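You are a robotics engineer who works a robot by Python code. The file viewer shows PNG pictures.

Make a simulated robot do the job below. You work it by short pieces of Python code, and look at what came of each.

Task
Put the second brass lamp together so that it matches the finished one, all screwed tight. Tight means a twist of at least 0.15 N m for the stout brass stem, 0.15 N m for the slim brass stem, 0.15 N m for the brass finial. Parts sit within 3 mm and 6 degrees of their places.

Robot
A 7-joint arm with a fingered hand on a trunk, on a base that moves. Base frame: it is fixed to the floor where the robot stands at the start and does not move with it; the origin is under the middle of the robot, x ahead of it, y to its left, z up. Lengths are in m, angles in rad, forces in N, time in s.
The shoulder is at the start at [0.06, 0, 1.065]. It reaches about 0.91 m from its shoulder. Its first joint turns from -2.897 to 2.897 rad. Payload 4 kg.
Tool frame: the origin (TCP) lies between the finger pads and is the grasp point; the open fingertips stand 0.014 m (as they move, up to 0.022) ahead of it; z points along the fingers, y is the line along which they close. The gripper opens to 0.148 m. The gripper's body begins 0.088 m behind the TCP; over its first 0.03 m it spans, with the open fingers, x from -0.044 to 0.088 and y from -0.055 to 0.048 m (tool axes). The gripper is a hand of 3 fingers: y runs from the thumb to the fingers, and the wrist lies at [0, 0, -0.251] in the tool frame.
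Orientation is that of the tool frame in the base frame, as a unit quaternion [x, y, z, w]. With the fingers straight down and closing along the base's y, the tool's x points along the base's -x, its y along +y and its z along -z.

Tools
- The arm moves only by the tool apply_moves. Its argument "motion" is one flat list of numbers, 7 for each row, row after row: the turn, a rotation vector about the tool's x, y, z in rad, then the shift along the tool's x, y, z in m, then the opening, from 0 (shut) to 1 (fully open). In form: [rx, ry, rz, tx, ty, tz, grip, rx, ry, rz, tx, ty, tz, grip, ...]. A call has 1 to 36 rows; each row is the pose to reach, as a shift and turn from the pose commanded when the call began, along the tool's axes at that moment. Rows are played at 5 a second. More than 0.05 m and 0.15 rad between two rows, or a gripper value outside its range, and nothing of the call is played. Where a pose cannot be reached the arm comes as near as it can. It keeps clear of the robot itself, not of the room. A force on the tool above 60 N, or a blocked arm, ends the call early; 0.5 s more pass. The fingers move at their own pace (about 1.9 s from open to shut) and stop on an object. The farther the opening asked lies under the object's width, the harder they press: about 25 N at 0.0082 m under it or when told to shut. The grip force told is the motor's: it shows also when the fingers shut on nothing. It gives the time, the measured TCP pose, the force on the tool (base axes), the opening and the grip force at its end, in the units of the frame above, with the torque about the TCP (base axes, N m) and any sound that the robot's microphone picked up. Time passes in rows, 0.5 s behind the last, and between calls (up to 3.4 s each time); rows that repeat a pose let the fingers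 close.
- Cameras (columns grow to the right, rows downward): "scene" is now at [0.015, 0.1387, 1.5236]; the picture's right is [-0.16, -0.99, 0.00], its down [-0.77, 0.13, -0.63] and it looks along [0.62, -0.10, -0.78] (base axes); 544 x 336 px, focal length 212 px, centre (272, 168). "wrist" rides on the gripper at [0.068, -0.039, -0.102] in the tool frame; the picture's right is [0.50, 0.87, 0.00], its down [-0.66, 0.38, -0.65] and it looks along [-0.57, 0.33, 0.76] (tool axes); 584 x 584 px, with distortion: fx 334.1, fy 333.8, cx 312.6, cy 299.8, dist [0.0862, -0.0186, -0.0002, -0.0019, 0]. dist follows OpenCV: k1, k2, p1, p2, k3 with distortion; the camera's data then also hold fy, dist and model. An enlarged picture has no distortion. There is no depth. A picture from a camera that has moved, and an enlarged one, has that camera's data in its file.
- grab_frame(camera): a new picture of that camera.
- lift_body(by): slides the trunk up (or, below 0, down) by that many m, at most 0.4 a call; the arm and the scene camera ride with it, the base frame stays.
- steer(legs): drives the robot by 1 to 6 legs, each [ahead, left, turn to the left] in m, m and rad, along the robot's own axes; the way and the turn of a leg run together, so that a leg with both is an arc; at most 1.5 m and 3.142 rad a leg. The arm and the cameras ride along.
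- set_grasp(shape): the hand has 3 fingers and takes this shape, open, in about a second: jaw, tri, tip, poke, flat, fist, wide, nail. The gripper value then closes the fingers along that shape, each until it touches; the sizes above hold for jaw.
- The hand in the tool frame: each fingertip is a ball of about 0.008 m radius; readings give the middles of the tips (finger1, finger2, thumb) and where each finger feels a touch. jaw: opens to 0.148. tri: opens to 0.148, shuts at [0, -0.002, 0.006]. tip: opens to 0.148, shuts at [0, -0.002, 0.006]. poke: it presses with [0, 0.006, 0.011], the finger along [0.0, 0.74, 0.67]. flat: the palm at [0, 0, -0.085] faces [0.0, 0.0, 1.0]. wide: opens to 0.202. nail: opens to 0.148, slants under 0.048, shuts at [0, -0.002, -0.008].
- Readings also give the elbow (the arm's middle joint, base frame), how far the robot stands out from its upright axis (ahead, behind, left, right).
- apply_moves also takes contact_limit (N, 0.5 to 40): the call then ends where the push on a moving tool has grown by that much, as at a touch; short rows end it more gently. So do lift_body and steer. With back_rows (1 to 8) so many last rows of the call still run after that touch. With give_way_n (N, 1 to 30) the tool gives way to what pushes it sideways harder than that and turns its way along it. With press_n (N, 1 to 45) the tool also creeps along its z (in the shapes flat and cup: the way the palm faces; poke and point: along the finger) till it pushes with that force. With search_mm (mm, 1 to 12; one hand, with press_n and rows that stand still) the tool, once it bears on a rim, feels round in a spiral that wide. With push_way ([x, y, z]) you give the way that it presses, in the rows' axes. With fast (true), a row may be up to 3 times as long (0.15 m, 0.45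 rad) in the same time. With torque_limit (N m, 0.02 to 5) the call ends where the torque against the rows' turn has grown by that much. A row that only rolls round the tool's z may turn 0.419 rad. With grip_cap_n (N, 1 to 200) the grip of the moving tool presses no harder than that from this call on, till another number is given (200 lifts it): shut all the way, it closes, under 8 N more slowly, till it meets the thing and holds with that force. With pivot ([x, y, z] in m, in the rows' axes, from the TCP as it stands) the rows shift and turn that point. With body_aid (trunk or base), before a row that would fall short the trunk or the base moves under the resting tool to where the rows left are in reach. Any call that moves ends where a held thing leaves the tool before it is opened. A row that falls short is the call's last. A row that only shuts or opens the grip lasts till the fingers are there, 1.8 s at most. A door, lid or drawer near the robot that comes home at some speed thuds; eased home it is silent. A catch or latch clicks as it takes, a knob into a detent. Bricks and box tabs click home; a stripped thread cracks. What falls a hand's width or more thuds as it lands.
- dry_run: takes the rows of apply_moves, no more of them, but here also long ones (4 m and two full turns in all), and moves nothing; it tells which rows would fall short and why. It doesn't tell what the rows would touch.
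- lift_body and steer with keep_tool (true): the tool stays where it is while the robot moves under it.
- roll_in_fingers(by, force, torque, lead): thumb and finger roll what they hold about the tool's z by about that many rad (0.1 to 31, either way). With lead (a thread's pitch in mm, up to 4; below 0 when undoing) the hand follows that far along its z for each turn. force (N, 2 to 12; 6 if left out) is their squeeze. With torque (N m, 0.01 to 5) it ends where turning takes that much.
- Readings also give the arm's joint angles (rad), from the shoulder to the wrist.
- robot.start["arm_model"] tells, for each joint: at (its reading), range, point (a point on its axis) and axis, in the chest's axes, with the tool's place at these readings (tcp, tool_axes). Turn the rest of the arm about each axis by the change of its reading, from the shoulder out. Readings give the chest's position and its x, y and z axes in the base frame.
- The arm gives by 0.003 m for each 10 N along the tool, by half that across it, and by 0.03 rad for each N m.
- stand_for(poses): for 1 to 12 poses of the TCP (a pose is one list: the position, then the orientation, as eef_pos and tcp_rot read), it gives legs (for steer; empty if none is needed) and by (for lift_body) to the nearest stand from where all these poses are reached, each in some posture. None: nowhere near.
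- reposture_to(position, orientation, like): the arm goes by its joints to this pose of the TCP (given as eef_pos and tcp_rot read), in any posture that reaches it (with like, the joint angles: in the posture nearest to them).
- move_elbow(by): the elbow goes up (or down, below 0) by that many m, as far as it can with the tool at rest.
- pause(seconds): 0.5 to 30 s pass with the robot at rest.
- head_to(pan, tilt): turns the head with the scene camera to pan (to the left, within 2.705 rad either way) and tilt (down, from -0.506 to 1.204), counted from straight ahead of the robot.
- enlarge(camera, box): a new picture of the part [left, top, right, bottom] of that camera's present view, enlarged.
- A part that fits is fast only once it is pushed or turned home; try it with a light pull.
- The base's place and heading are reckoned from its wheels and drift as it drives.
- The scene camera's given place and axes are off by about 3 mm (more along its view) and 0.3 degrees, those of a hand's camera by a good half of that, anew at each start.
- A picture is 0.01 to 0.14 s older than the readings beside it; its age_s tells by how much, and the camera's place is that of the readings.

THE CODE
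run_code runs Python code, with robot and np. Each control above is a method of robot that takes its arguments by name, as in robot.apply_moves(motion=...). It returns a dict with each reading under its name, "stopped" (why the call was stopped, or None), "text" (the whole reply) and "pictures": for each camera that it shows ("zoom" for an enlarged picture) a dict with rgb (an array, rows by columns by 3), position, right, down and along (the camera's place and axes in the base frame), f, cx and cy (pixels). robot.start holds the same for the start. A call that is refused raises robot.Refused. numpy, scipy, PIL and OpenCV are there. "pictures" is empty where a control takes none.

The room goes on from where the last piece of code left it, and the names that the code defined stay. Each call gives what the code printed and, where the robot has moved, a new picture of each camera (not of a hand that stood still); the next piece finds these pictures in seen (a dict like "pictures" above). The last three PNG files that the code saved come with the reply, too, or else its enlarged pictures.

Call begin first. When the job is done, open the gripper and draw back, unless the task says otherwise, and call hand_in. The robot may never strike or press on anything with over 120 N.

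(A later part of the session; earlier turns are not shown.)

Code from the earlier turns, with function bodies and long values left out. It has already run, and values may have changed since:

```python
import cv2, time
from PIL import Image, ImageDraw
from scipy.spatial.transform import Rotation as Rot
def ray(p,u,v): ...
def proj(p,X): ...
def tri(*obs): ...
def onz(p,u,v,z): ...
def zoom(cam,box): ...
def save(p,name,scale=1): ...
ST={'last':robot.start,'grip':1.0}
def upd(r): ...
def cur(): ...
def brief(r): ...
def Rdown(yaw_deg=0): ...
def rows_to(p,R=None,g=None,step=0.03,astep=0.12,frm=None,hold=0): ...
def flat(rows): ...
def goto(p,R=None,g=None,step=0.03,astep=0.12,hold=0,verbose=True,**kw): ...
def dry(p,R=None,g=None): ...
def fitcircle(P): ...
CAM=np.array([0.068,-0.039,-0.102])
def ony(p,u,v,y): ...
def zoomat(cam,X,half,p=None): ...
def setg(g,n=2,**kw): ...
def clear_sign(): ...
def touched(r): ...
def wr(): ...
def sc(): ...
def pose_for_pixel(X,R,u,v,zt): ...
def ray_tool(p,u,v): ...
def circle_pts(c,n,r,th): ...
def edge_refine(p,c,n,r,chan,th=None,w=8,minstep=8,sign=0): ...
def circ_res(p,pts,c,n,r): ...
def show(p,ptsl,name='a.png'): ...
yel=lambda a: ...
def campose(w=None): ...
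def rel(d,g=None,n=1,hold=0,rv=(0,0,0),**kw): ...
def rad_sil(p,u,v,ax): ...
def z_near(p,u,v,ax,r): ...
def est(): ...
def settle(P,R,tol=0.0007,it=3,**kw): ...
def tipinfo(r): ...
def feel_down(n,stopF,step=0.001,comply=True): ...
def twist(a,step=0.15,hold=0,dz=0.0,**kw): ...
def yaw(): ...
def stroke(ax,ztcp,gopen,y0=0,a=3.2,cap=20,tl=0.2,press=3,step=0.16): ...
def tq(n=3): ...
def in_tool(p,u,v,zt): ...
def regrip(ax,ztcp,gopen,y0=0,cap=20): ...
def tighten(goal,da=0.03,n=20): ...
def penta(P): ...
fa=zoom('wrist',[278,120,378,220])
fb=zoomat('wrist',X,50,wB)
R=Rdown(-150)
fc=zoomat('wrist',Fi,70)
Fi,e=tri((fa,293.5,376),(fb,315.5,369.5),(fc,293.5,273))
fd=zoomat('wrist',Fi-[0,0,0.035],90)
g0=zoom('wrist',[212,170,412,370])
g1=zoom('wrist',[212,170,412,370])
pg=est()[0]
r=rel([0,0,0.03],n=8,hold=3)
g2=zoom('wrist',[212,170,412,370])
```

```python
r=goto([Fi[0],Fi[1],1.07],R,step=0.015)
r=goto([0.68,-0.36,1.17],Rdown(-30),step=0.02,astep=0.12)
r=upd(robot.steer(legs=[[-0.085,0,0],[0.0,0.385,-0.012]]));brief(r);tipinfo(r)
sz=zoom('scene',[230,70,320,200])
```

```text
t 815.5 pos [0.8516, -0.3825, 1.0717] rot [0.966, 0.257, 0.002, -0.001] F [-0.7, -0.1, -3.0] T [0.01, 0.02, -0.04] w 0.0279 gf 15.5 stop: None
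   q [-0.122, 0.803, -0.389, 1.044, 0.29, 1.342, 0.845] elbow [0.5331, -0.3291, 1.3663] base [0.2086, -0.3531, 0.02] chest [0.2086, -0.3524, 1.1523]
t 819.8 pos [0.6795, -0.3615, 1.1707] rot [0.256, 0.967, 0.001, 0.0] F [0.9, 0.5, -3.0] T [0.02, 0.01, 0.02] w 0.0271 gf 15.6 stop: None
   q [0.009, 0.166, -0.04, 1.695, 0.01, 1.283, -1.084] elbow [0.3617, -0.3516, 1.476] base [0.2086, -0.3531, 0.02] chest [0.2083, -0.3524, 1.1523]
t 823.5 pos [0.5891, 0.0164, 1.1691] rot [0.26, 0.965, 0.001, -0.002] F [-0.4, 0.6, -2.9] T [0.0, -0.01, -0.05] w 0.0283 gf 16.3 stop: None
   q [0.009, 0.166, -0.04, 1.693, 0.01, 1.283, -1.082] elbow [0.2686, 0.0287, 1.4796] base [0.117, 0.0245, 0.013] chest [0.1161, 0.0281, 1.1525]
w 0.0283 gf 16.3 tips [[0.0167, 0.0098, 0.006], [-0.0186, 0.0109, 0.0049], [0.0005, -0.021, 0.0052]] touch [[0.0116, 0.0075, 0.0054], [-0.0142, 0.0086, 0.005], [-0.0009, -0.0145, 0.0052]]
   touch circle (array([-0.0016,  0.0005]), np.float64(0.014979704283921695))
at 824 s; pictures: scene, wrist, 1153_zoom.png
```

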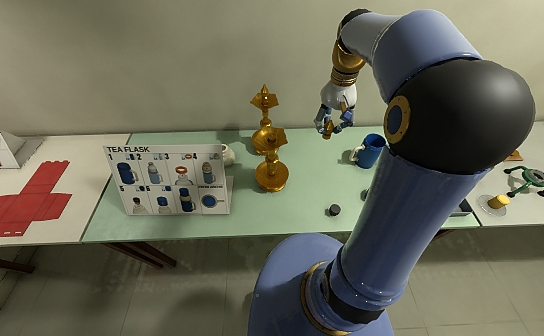

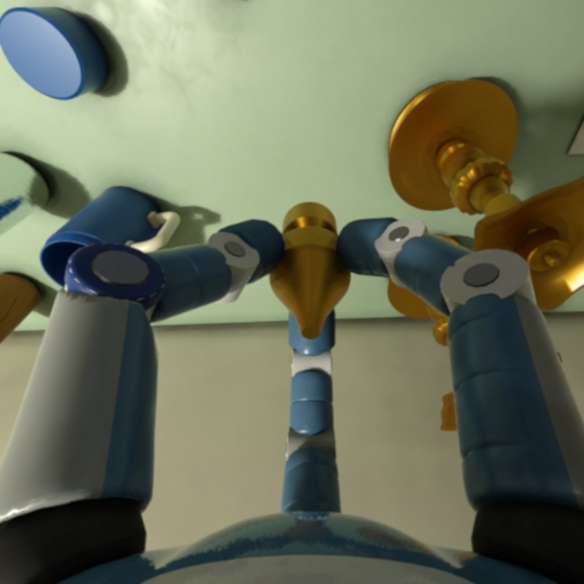

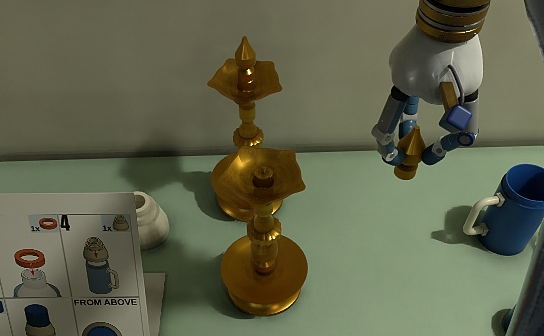

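```python
w=wr();X=onz(w,549,261,1.0769);print(X)
views=[]
for yw in (-30,-140,-30,50):
    r=goto([X[0],X[1],1.185],Rdown(yw),hold=1,astep=0.15,step=0.02,verbose=False)
    if len(views)==2 and yw==-30: continue
    views.append(zoomat('wrist',X,49))
brief(r)
```

```text
[0.6467 0.179  1.0769]
t 835.4 pos [0.6472, 0.18, 1.1855] rot [-0.424, 0.906, -0.001, 0.004] F [0.3, 0.3, -2.3] T [0.0, 0.01, -0.01] w 0.0272 gf 15.9 stop: None
   q [-0.058, 0.421, 0.353, 1.312, -0.147, 1.424, -2.035] elbow [0.3479, 0.0553, 1.444] base [0.117, 0.0242, 0.013] chest [0.1161, 0.0284, 1.1525]
at 835 s; pictures: scene, wrist, 1158_zoom.png, 1161_zoom.png, 1165_zoom.png
```

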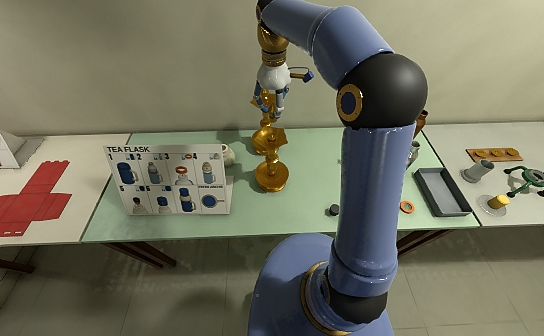

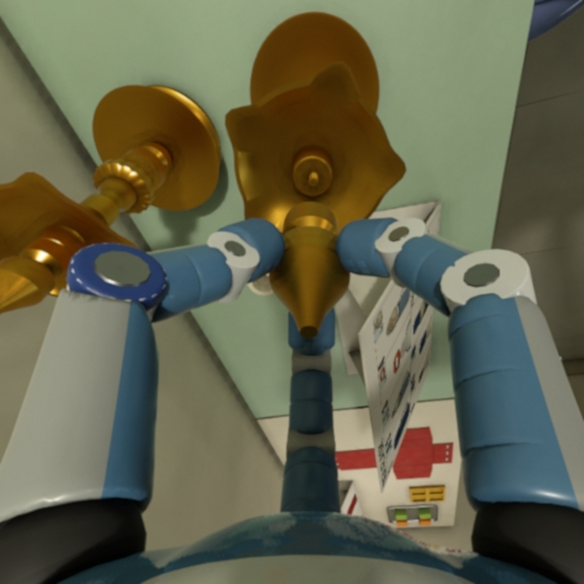

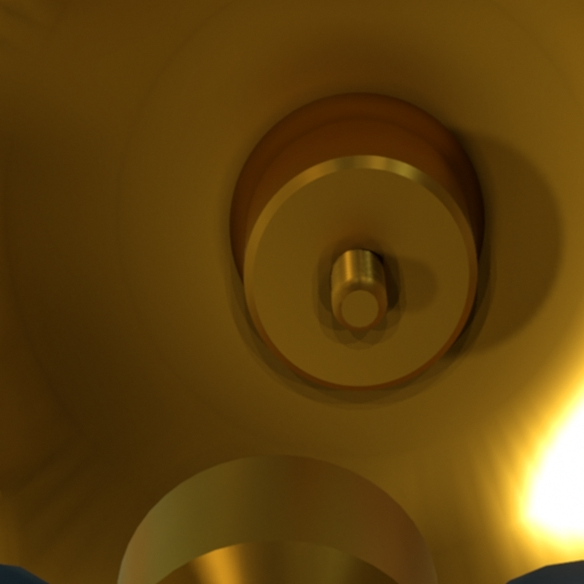

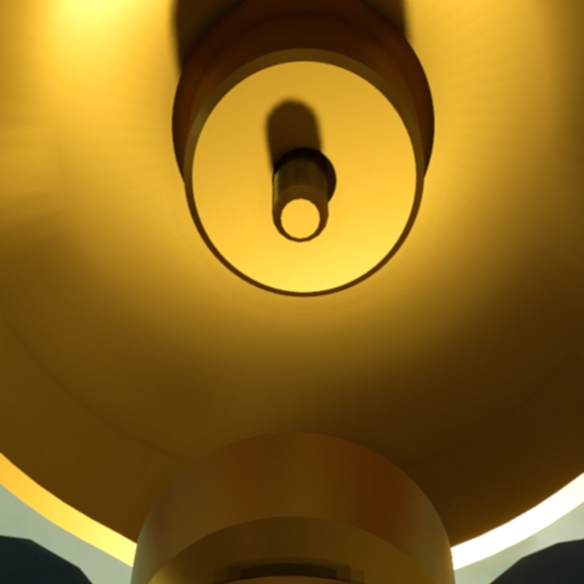

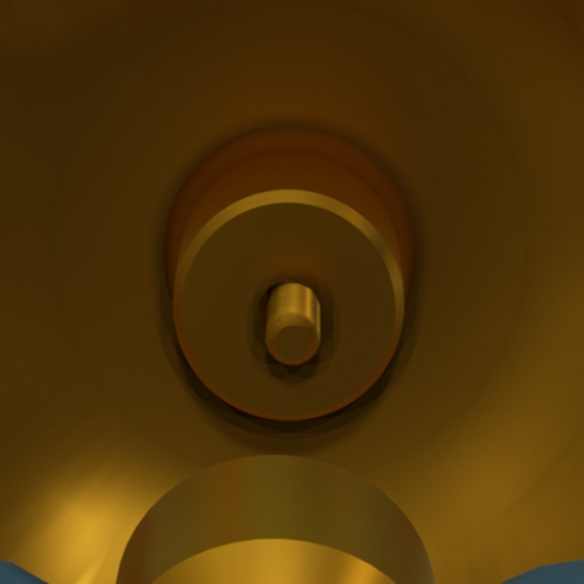

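```python
uv=[(360,308.5),(300,218),(292.5,345)]
D2,e=tri(*[(p,*x) for p,x in zip(views,uv)]);print(D2,e)
for p,x in zip(views,uv): print(onz(p,*x,D2[2]))
print('hub top',tri(*[(p,*x) for p,x in zip(views,[(361,275),(304,177),(289,309)])]))
zf=0.043
for v,pts in ((views[1],[(292,432),(200,462),(385,462),(150,517),(437,517)]),(views[2],[(276,454),(190,480),(360,478),(140,527),(412,527)])):
    print('foot in tool',fitcircle([in_tool(v,u,vv,zf) for u,vv in pts]))
R=Rdown(10)
r=goto([D2[0],D2[1],1.14],R,hold=1,astep=0.15,step=0.012)
g2=zoom('wrist',[212,150,412,350])
```

```text
[0.6489 0.1854 1.076 ] [0.0007, 0.0008, 0.001]
[0.6492 0.186  1.076 ]
[0.6496 0.185  1.076 ]
[0.6478 0.1851 1.076 ]
hub top (array([0.6494, 0.1857, 1.0648]), [0.0007, 0.0009, 0.0011])
foot in tool (array([-0.001 , -0.0003]), np.float64(0.01260027701167304), np.float64(8.152264917154425e-05))
foot in tool (array([-0.0007, -0.0004]), np.float64(0.012472005911274352), np.float64(6.529364634699288e-05))
t 837.1 pos [0.6478, 0.1843, 1.1404] rot [-0.09, 0.996, 0.0, -0.003] F [0.3, 0.1, -3.1] T [-0.02, 0.03, -0.06] w 0.0271 gf 15.8 stop: None
   q [-0.147, 0.447, 0.23, 1.401, -0.103, 1.309, -1.358] elbow [0.3534, 0.0666, 1.4406] base [0.117, 0.0242, 0.013] chest [0.1162, 0.0284, 1.1525]
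at 837 s; pictures: scene, wrist, 1168_zoom.png
```

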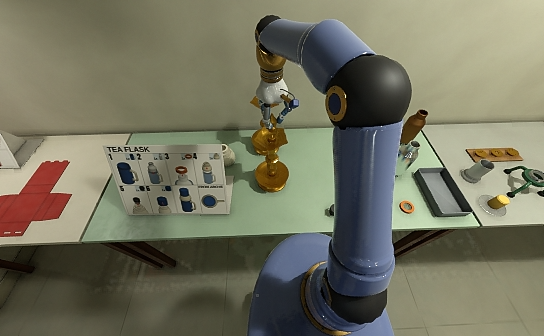

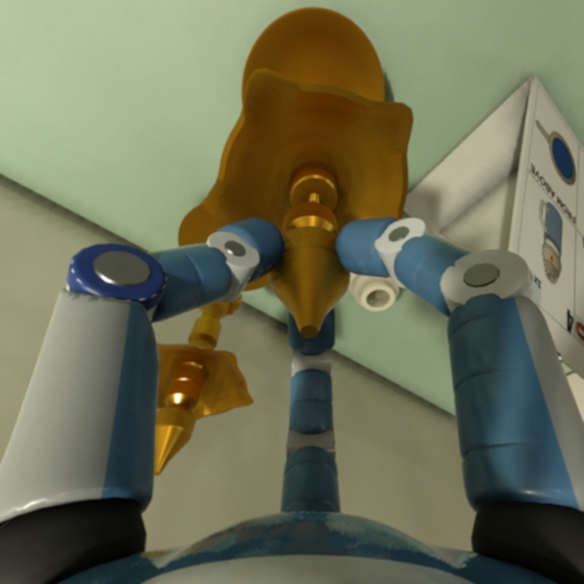

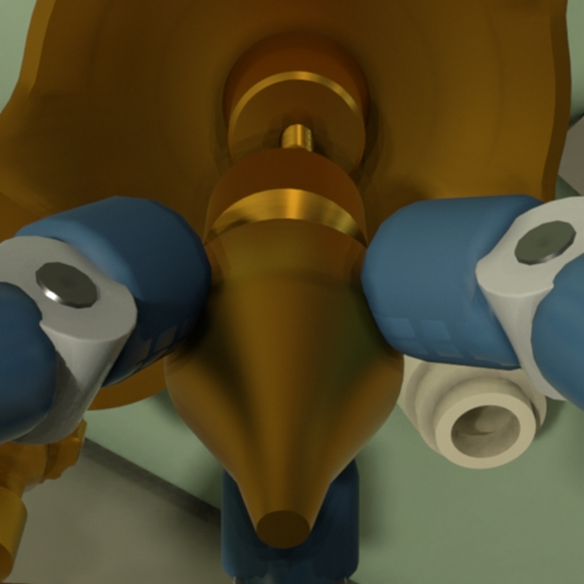

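```python
print('tip in tool',in_tool(g2,283,528,-0.030))
off=np.array([-0.0008,-0.0003,0]);P=D2-R.apply(off);print(P)
r=goto([P[0],P[1],1.127],R,step=0.006,verbose=False)
settle([P[0],P[1],1.126],R)
g3=zoom('wrist',[262,150,362,250]);save(g3,'a.png',1.5)
```

```text
tip in tool [ 0.0024 -0.0022 -0.03  ]
[0.648  0.1855 1.076 ]
settled [0.6478 0.1854 1.1266] [-0.1257 -0.2059  0.3384]
at 841 s; pictures: scene, wrist, a.png
```

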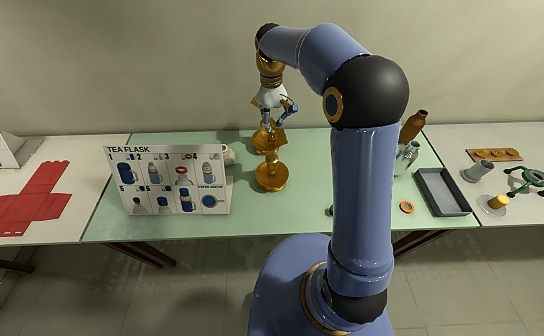

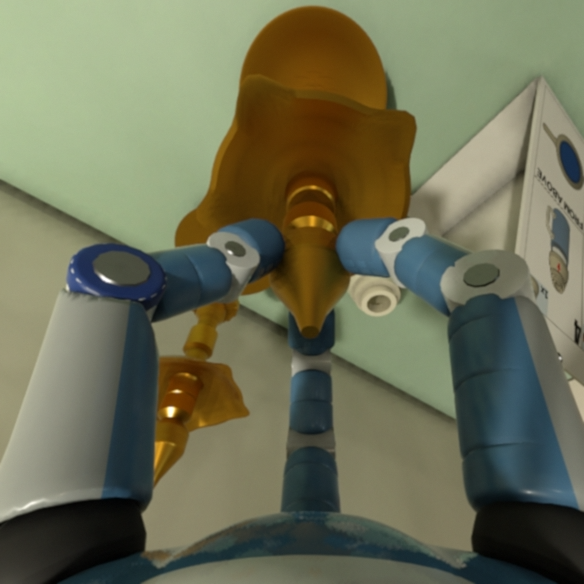

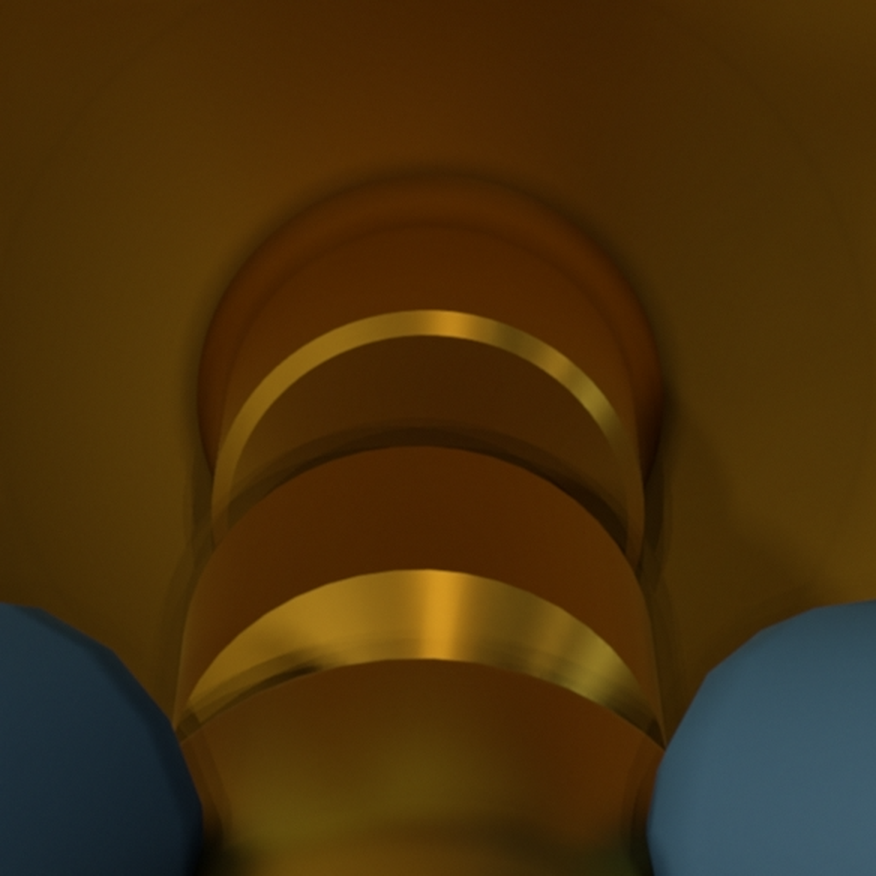

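```python
pc_=campose(g3)[0];zt_=est()[0][2]
hub=fitcircle([in_tool(g3,u/1.5,v/1.5,zt_-1.0645) for u,v in [(430,309),(300,352),(560,352),(240,420),(618,420)]])
foot=fitcircle([in_tool(g3,u/1.5,v/1.5,0.043) for u,v in [(422,446),(300,478),(545,478),(215,560),(630,560)]])
print(hub,foot)
d=R.apply(np.r_[hub[0]-foot[0],0]);print(d)
r=rel(d*0.7,hold=1)
r=feel_down(20,0.0)
g4=zoom('wrist',[262,150,362,250])
```

```text
(array([-0.001 ,  0.0001]), np.float64(0.012548436673304289), np.float64(2.81679518603049e-05)) (array([-0.001 , -0.0003]), np.float64(0.012805982023446178), np.float64(1.6024407609578503e-05))
[-0.      0.0004  0.    ]
[0.6485 0.1854 1.1249] [-0.09, 0.04, -2.83] [0.4, 1.0, -2.1] [0.01, 0.05, 0.03]
[0.6486 0.1857 1.1234] [0.44, -0.35, -2.78] [0.2, 0.0, -2.2] [-0.02, 0.0, -0.02]
[0.6486 0.1856 1.1234] [0.04, 0.1, -2.65] [0.5, -0.6, -2.4] [0.01, -0.03, -0.01]
[0.6479 0.1845 1.1218] [-0.58, 0.07, -2.36] [0.8, -0.5, -2.7] [0.0, 0.01, -0.03]
[0.6472 0.1851 1.1215] [-0.09, -0.2, -2.59] [1.0, 0.1, -2.1] [-0.03, -0.02, 0.0]
[0.6474 0.1851 1.119 ] [0.15, 0.1, -2.55] [0.7, 1.3, -2.2] [0.01, 0.0, -0.01]
[0.6474 0.1854 1.1192] [-0.02, -0.22, -2.62] [-0.2, 0.7, -3.0] [0.01, 0.01, -0.02]
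[0.6474 0.1855 1.1192] [-0.05, 0.03, -2.73] [0.3, -0.1, -2.3] [0.03, -0.01, -0.01]
[0.648  0.1846 1.1167] [0.2, -0.01, -2.72] [-0.6, -0.5, -2.5] [-0.02, -0.01, 0.02]
[0.6482 0.184  1.1159] [-0.09, -0.08, -2.62] [0.2, 0.2, -3.2] [-0.02, -0.01, 0.04]
[0.6475 0.185  1.1147] [-0.2, -0.3, -2.56] [-0.1, 0.3, -2.7] [-0.01, 0.02, 0.01]
[0.6481 0.1843 1.1139] [-0.05, -0.17, -2.57] [0.1, -0.6, -2.3] [-0.03, 0.0, 0.03]
[0.648  0.1846 1.1122] [-1.41, -0.95, -3.19] [-1.6, -1.3, -3.0] [-0.01, 0.01, 0.02]
[0.648  0.1845 1.1123] [-1.13, -0.94, -2.64] [-1.3, -0.4, -2.7] [0.0, 0.04, 0.0]
[0.6479 0.1845 1.112 ] [-0.54, -0.49, -0.05] [-0.6, -0.7, -0.3] [-0.04, 0.03, -0.04]
[0.6479 0.1845 1.1118] [-0.32, -0.22, 2.51] [0.0, -1.5, 2.8] [-0.05, 0.03, 0.0]
at 859 s; pictures: scene, wrist, 1214_zoom.png
```

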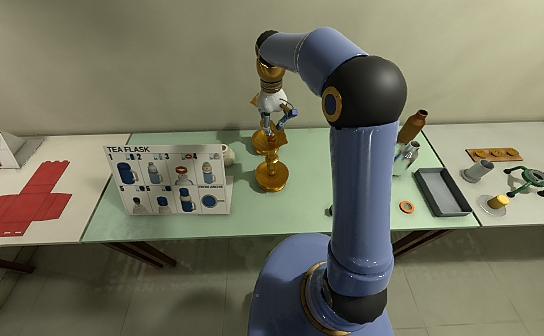

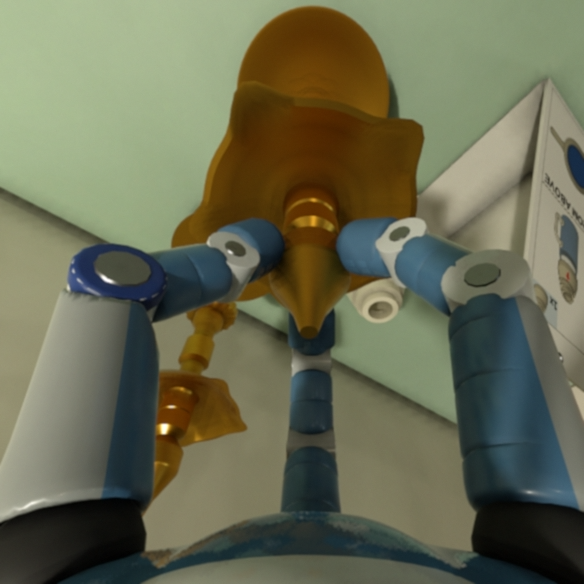

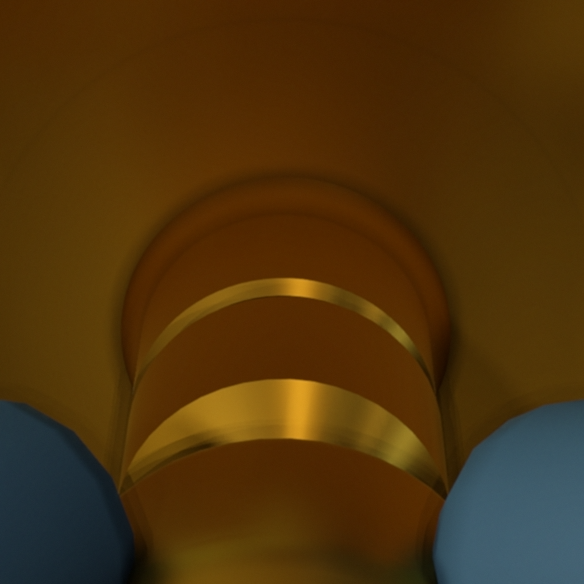

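```python
def turn_soft(a,da=0.4,pitch=0.001,tl=0.14,pivot=None,fz=1.0,log=True):
    n=int(np.ceil(a/da))
    for i in range(n):
        F=np.array(ST['last'].get('mean force') or ST['last']['force'])
        dxy=np.where(np.abs(F[:2])>1.2,np.clip(F[:2]*0.00015,-0.0006,0.0006),0)
        dz=-pitch*da/6.283+np.clip((F[2]-fz)*0.00015,-0.0005,0.0005)
        kw=dict(torque_limit=tl)
        if pivot is not None: kw['pivot']=pivot
        r=rel([dxy[0],dxy[1],dz],rv=[0,0,-a/n],n=4,hold=2,**kw)
        if log: print(round(yaw(),1),r['eef_pos'],r.get('mean force'),r['torque'],r['stopped'],r.get('sound'))
        if r['stopped'] or r['torque'][2]>tl: return r,True
    return r,False
r,done=turn_soft(3.2,pivot=[-0.001,-0.0002,0.0])
for i in range(5):
    r=rel([0,0,0.001],hold=2);print(est()[0],r.get('mean force'))
    if r['mean force'][2]<-5.5: break
n=i+1
r=rel([0,0,-0.001*n],n=n,hold=2);print(est()[0],r.get('mean force'))
```

```text
-12.7 [0.647, 0.1848, 1.1109] [-0.17, -0.59, 3.59] [0.02, -0.01, 0.02] None None
-35.5 [0.6473, 0.1849, 1.1109] [0.14, 0.2, 0.8] [0.0, -0.03, 0.06] None None
-58.6 [0.6476, 0.1853, 1.1107] [0.07, -0.13, 3.11] [-0.01, -0.02, 0.0] None None
-81.8 [0.6487, 0.1856, 1.1116] [0.49, 2.73, 1.05] [0.05, -0.03, 0.01] None None
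-104.2 [0.6492, 0.1859, 1.1116] [0.15, 0.78, 1.0] [0.01, -0.02, 0.04] None None
-127.2 [0.6506, 0.1873, 1.1125] [0.15, -0.28, 1.12] [-0.03, -0.05, 0.01] None None
-150.0 [0.651, 0.187, 1.1125] [0.4, 0.22, 0.58] [-0.02, 0.03, 0.0] None None
-173.0 [0.6495, 0.1853, 1.1111] [2.84, 0.07, 0.85] [-0.02, -0.05, 0.03] None None
[0.6497 0.1857 1.112 ] [1.16, -0.4, -1.28]
[0.6497 0.1856 1.1119] [2.56, -0.19, -1.19]
[0.6497 0.1856 1.1122] [2.54, -0.09, -3.17]
[0.6496 0.1856 1.1123] [2.93, -0.48, -5.46]
[0.6502 0.1855 1.1125] [2.61, -0.65, -8.28]
[0.6498 0.1848 1.113 ] [2.8, -0.54, 2.61]
at 881 s; pictures: scene, wrist
```

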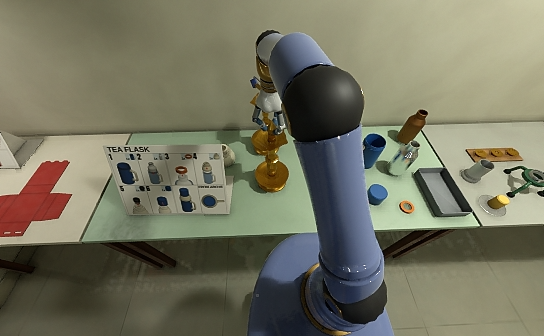

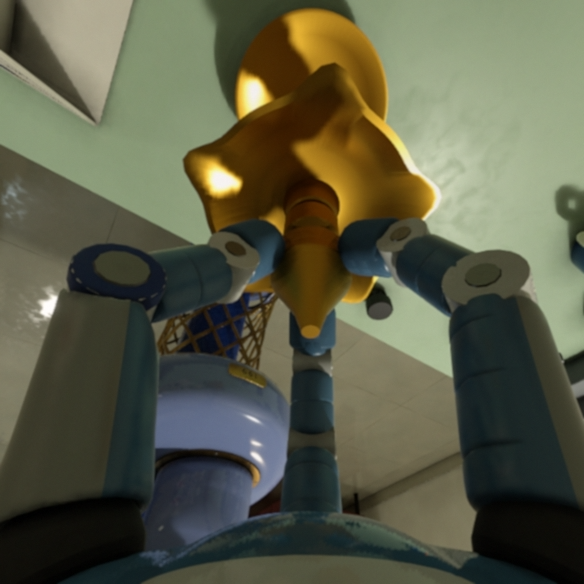

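```python
AX=np.array([0.6488,0.1853]);zt=1.1115
for k in range(9):
    regrip(AX,zt,0.30,y0=10,cap=18)
    r,done=turn_soft(3.2,log=False,tl=0.12)
    print(k,round(yaw(),1),est()[0],r.get('mean force'),r['torque'],r['stopped'],r.get('sound'))
    zt=max(zt-0.0005,1.108)
    if done:break
g4=zoom('wrist',[262,150,362,250])
```

```text
regrip [0.6477 0.1854 1.1107] [-0.83, 0.74, 0.2] 17.7
0 -173.2 [0.6487 0.1857 1.1106] [0.86, -0.75, 0.33] [0.02, -0.03, 0.01] None None
regrip [0.6482 0.1859 1.1113] [-0.11, -0.57, -0.04] 12.8
1 -173.5 [0.6479 0.1842 1.1108] [-0.21, -1.21, 2.84] [0.01, 0.01, -0.01] None None
regrip [0.6488 0.1852 1.1096] [0.78, -0.75, -0.03] 18.4
2 -173.5 [0.6482 0.1844 1.1105] [-0.61, -0.8, 0.85] [0.01, 0.02, 0.03] None None
regrip [0.648  0.1846 1.1096] [0.29, -2.29, 0.06] 17.8
3 -173.6 [0.6481 0.186  1.1094] [2.62, -0.13, 0.01] [0.03, 0.0, 0.01] None None
regrip [0.6489 0.1855 1.1083] [-0.15, -1.51, 0.17] 17.7
4 -173.2 [0.6487 0.185  1.1075] [0.17, -2.52, 2.0] [-0.02, 0.0, 0.03] None None
regrip [0.6487 0.1843 1.1085] [-0.25, -1.2, 0.2] 18.4
5 -173.1 [0.6489 0.1853 1.1078] [2.12, 1.21, 1.05] [0.02, 0.02, 0.04] None None
regrip [0.649  0.184  1.1082] [-0.62, -0.04, 0.06] 12.6
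6 -173.2 [0.649  0.1859 1.1075] [0.25, -1.25, -0.31] [-0.01, 0.0, 0.05] None None
regrip [0.649  0.1854 1.1084] [0.35, -0.28, -0.15] 12.5
7 -35.5 [0.6487 0.1857 1.1069] [2.23, -1.25, 0.54] [-0.01, -0.02, 0.14] None None
at 1021 s; pictures: scene, wrist, 1369_zoom.png
```

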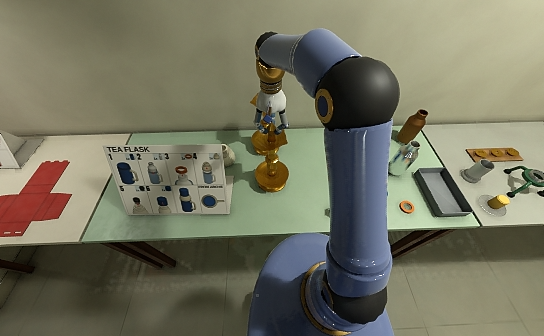

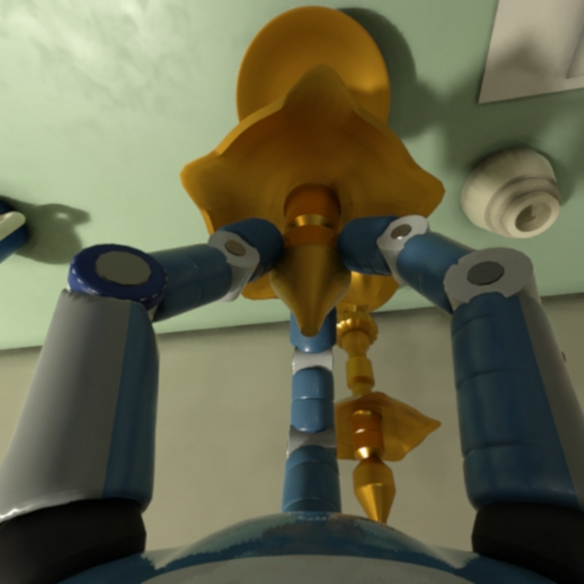

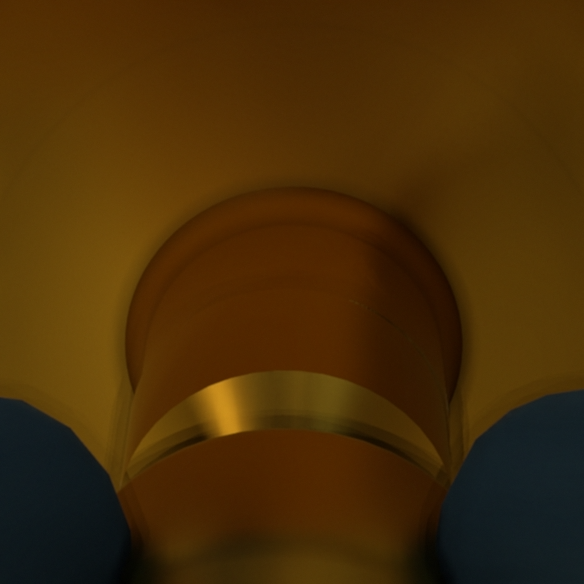

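```python
r=setg(0.0,n=4,grip_cap_n=25);print(tq())
tighten(0.26,da=0.06,n=14)
w=wr()
```

```text
(array([-0.0233, -0.04  ,  0.15  ]), array([ 1.61  , -0.9933,  0.2867]))
-38.8 T [-0.0167 -0.0133  0.1833] F [-0.5967 -0.6    -0.0467] None None 25.1
-42.2 T [-0.01   -0.0367  0.1733] F [-0.4933 -0.7067 -0.0467] None None 25.2
-45.6 T [-0.0133 -0.04    0.1967] F [-0.4133 -0.6233  0.0367] None None 24.8
-48.9 T [-0.03    0.      0.1833] F [-0.6667 -0.63   -0.0967] None None 24.5
-52.2 T [-0.0067 -0.0233  0.23  ] F [-0.8867 -0.33    0.09  ] None None 24.7
-55.8 T [0.0033 0.0033 0.2167] F [-0.9033 -0.58   -0.28  ] None None 24.4
-59.5 T [-0.03   -0.0133  0.25  ] F [-0.11   -2.7367  0.5833] None None 25.7
-62.5 T [-0.0433 -0.0067  0.26  ] F [-0.0967 -1.4     0.7367] None None 24.6
at 1040 s; pictures: scene, wrist
```

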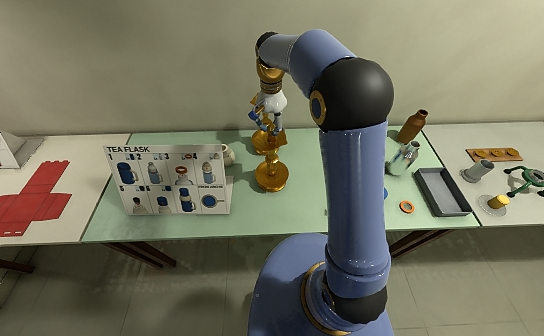

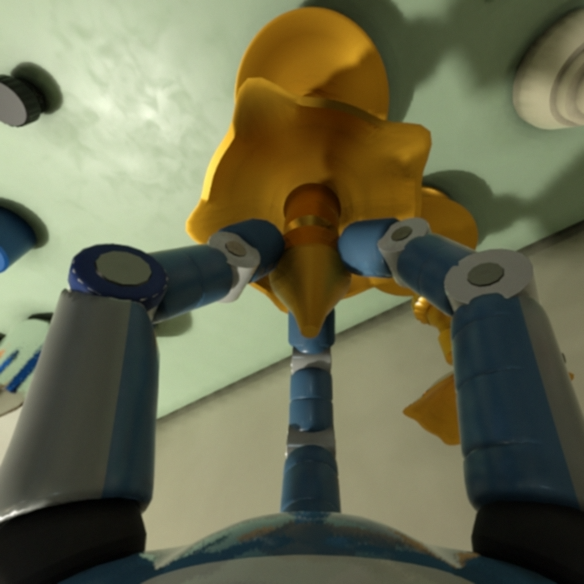

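```python
r=setg(0.45,n=2);brief(r)
r=rel([0,0,0.09],n=8)
r=goto([0.63,0.175,1.22],Rdown(-30),g=1.0,hold=1)
w=wr()
ga=zoomat('wrist',[AX[0],AX[1],1.09],110,w)
ma=zoomat('wrist',[0.855,0.213,1.09],90,w)
```

```text
t 1041.5 pos [0.6475, 0.1857, 1.106] rot [0.524, 0.851, -0.002, -0.005] F [-0.6, -0.2, -0.3] T [0.04, -0.02, 0.03] w 0.067 gf 0.0 stop: None
   q [-0.295, 0.464, 0.019, 1.464, -0.003, 1.222, -0.143] elbow [0.3525, 0.0855, 1.4388] base [0.117, 0.0242, 0.013] chest [0.1168, 0.029, 1.1514]
t 1045.0 pos [0.6309, 0.1763, 1.22] rot [0.258, 0.966, 0.001, 0.0] F [-0.6, 0.4, 0.5] T [-0.06, 0.0, 0.03] w 0.1475 gf 0.0 stop: None
   q [-0.22, 0.356, 0.119, 1.283, -0.04, 1.504, -0.705] elbow [0.3233, 0.0648, 1.4551] base [0.117, 0.0242, 0.013] chest [0.1168, 0.029, 1.1514]
at 1045 s; pictures: scene, wrist, 1413_zoom.png, 1414_zoom.png
```

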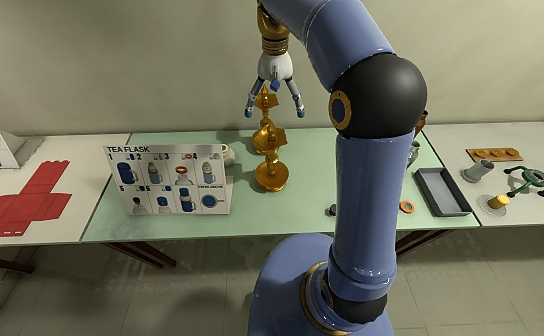

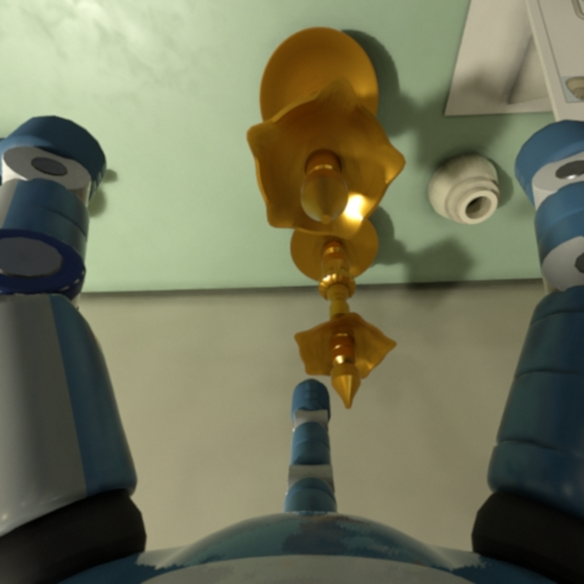

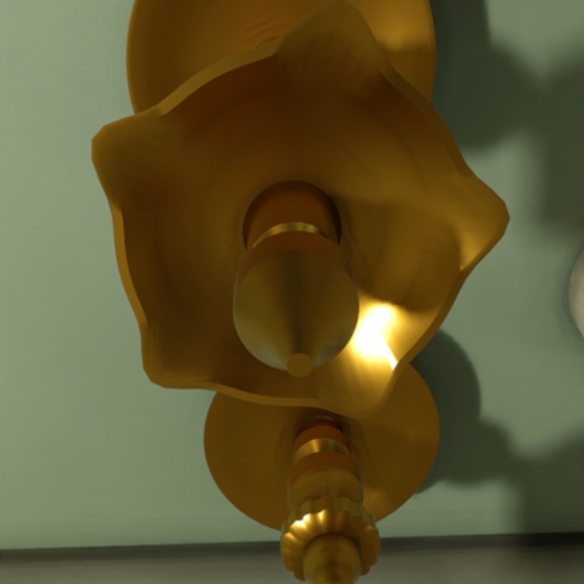

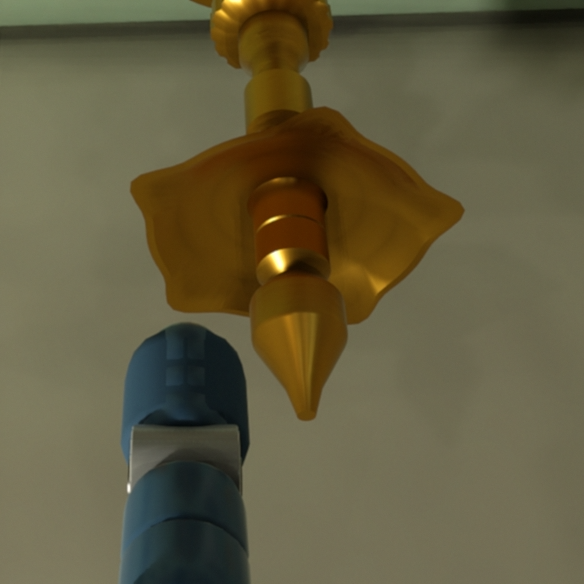

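```python
print('mine',penta([onz(ga,u,v,1.063) for u,v in [(94,139),(343,1),(510,216),(373,415),(150,380)]]))
print('model',penta([onz(ma,u,v,1.063) for u,v in [(131,184),(329,106),(464,210),(361,321),(172,309)]]))
r=goto([0.56,0.0,1.20],Rdown(20),step=0.025,verbose=False)
h=np.radians(62)
Rl=Rot.from_rotvec(np.radians(-42)*np.array([-np.sin(h),np.cos(h),0]))*Rdown(32)
Pl=np.array([0.55,-0.16,0.99])-Rl.apply(CAM);print(Pl,Pl+Rl.apply([0,0,-0.251]))
d=dry(Pl,Rl)
```

```text
mine (array([0.6492, 0.1861]), np.float64(0.06152156395000706), array([-118.3321,  170.0076,   98.546 ,   26.5335,  -46.7809]), np.float64(25.99485675791564))
model (array([0.8536, 0.2136]), np.float64(0.061790052381441), array([-113.9047,  171.7224,  100.6825,   30.4048,  -43.2791]), np.float64(29.12517330924204))
[ 0.6096 -0.0484  0.9667] [ 0.5307 -0.1967  1.1532]
every row is in reach
fingertips at the last pose, as now bent (base frame): [[0.535, -0.039, 0.936], [0.64, 0.009, 1.018], [0.66, -0.106, 0.936]]
at 1047 s; pictures: scene, wrist
```

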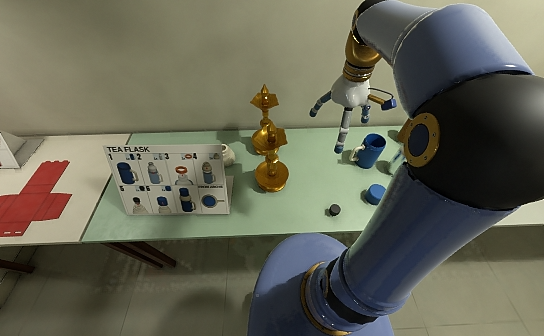

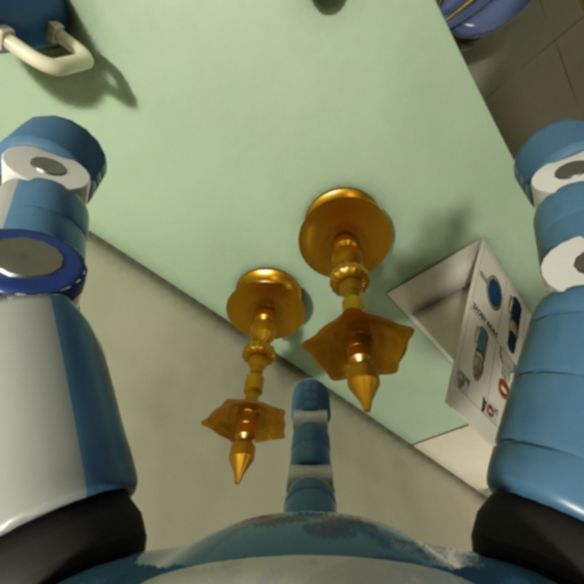

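```python
wT=wr()
ta=zoomat('wrist',[AX[0],AX[1],1.09],60,wT);tb=zoomat('wrist',[0.8536,0.2136,1.09],60,wT)
r=goto(Pl+[0,0,0.01],Rl,step=0.02,astep=0.1,hold=1)
w=wr()
A_=np.array([0.649,0.1856,0]);M_=np.array([0.8536,0.2136,0])
# resample both lamps onto upright planes through their axes, at one scale
def strip(ax):
    out=np.zeros((1520,640,3),np.uint8)
    d=ax-w['position'];d[2]=0;d/=np.linalg.norm(d);s=np.array([d[1],-d[0],0])
    for z0,z1 in ((1.05,1.15),(0.95,1.05),(0.86,0.95),(0.77,0.86)):
        p=zoomat('wrist',ax+[0,0,(z0+z1)/2],85 if ax[0]<0.7 else 65,w)
        r0,r1=int(round((1.15-z1)*4000)),int(round((1.15-z0)*4000))
        zz,ss=np.meshgrid(1.15-np.arange(r0,r1)/4000,(np.arange(640)-320)/4000,indexing='ij')
        X=ax+ss[...,None]*s+zz[...,None]*np.array([0,0,1.])
        uv=proj(p,X.reshape(-1,3)).reshape(*zz.shape,2).astype(np.float32)
        out[r0:r1]=cv2.remap(p['rgb'],uv[...,0],uv[...,1],cv2.INTER_LINEAR)
    return out
im=np.hstack([strip(A_),strip(M_)])
im=np.clip(im.astype(float)*1.35,0,255).astype(np.uint8)
Image.fromarray(im).save('a.png')
```

```text
t 1050.0 pos [0.6105, -0.0483, 0.978] rot [-0.258, 0.898, 0.256, 0.249] F [-0.1, 0.0, 0.1] T [0.04, -0.01, 0.0] w 0.1475 gf 0.0 stop: None
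   q [1.183, 0.719, 0.761, 1.997, 0.426, 0.665, -3.019] elbow [0.2962, -0.1825, 1.3894] base [0.117, 0.0242, 0.013] chest [0.1168, 0.0286, 1.1513]
at 1050 s; pictures: scene, wrist, a.png
```

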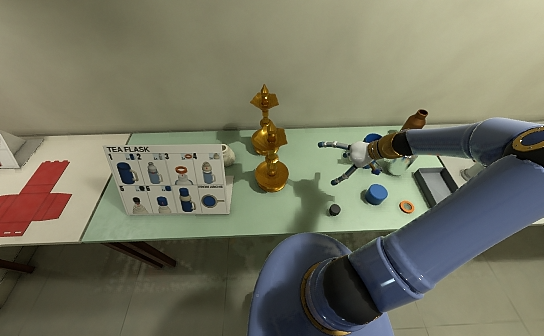

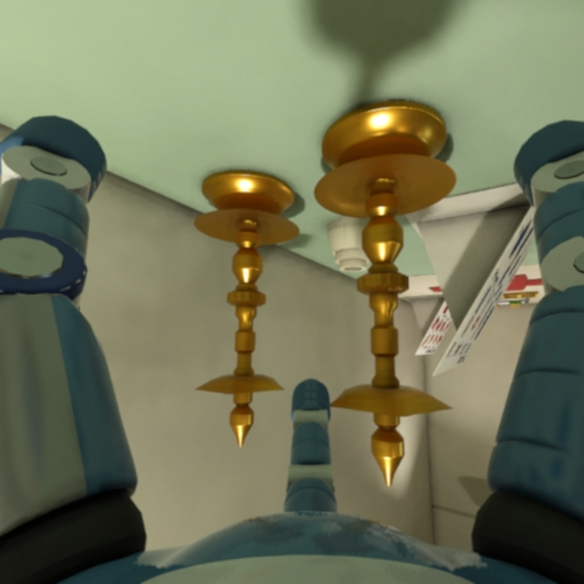

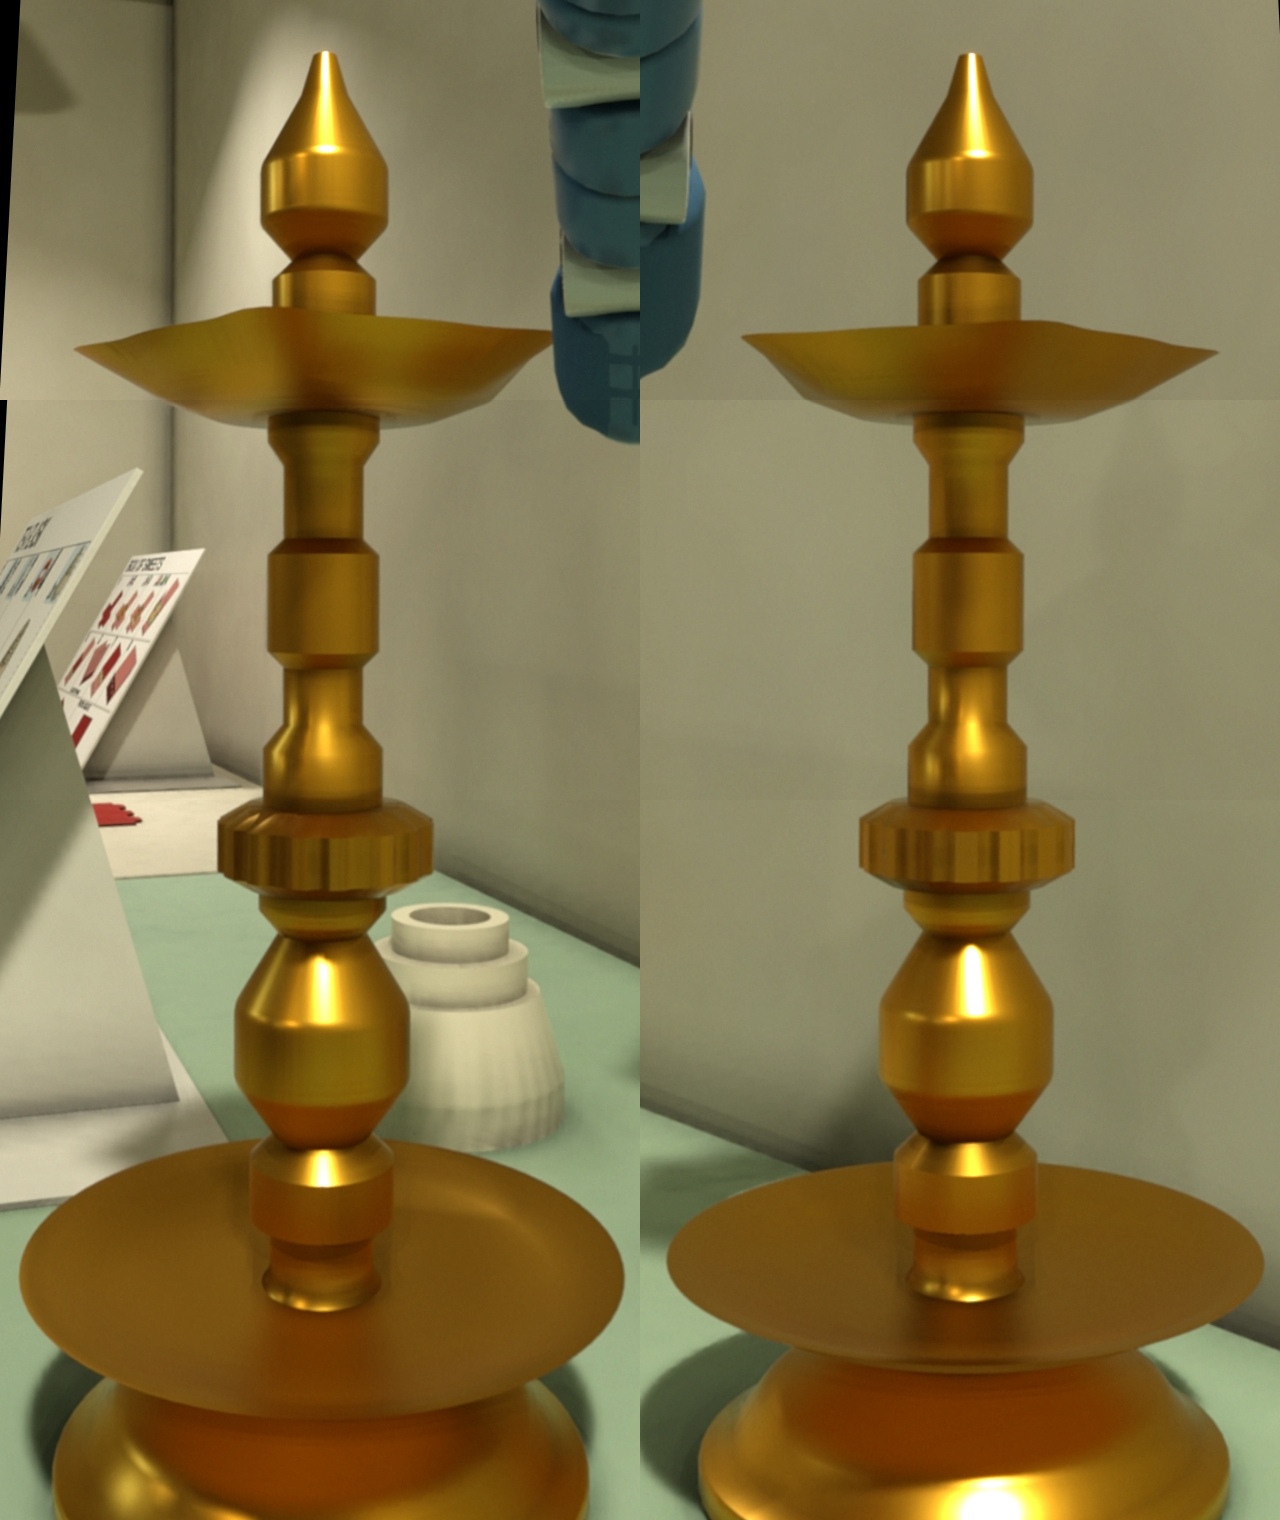

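```python
r=goto([0.54,-0.12,1.14],Rdown(0),step=0.025,astep=0.1,verbose=False)
r=upd(robot.set_grasp(shape='jaw'))
r=goto([0.47,-0.20,1.18],Rdown(0),g=1.0,hold=1,grip_cap_n=200)
r=upd(robot.steer(legs=[[-0.11,0,0]]));brief(r)
r=upd(robot.head_to(pan=0.0,tilt=0.75))
z=zoom('scene',[95,85,435,245])
```

```text
t 1054.7 pos [0.4692, -0.2003, 1.181] rot [0.004, 1.0, 0.0, -0.003] F [1.0, -0.1, -0.3] T [0.02, 0.0, -0.02] w 0.1475 gf 0.0 stop: None
   q [1.131, 0.049, 0.476, 1.81, -0.028, 1.293, -2.203] elbow [0.2151, -0.0093, 1.4862] base [0.117, 0.0242, 0.015] chest [0.1169, 0.0289, 1.1521]
t 1056.3 pos [0.361, -0.1989, 1.1814] rot [0.001, 1.0, -0.001, -0.003] F [0.9, -0.2, -0.6] T [0.01, -0.01, 0.01] w 0.1475 gf 0.1 stop: None
   q [1.131, 0.051, 0.476, 1.808, -0.03, 1.292, -2.201] elbow [0.1011, -0.0091, 1.4896] base [0.0097, 0.0243, 0.011] chest [0.0078, 0.0263, 1.1531]
at 1057 s; pictures: scene, wrist, 1438_zoom.png
```

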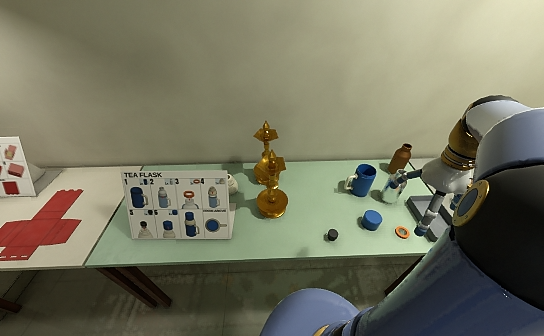

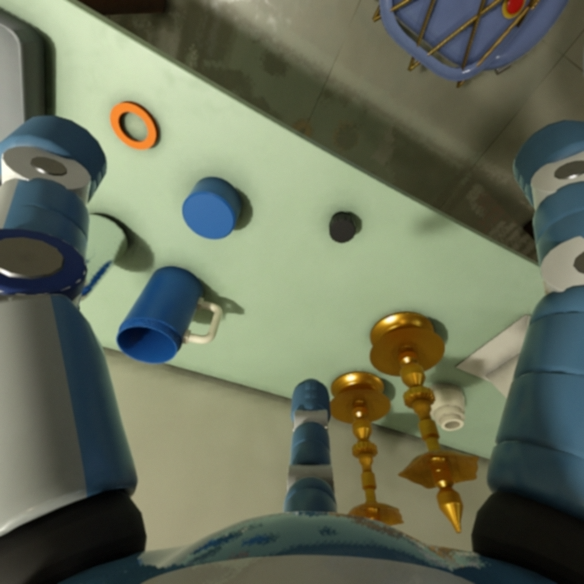

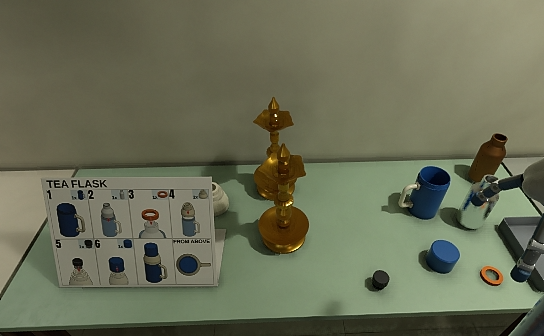

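Request:
hand_in()

```text
Handed in.
```

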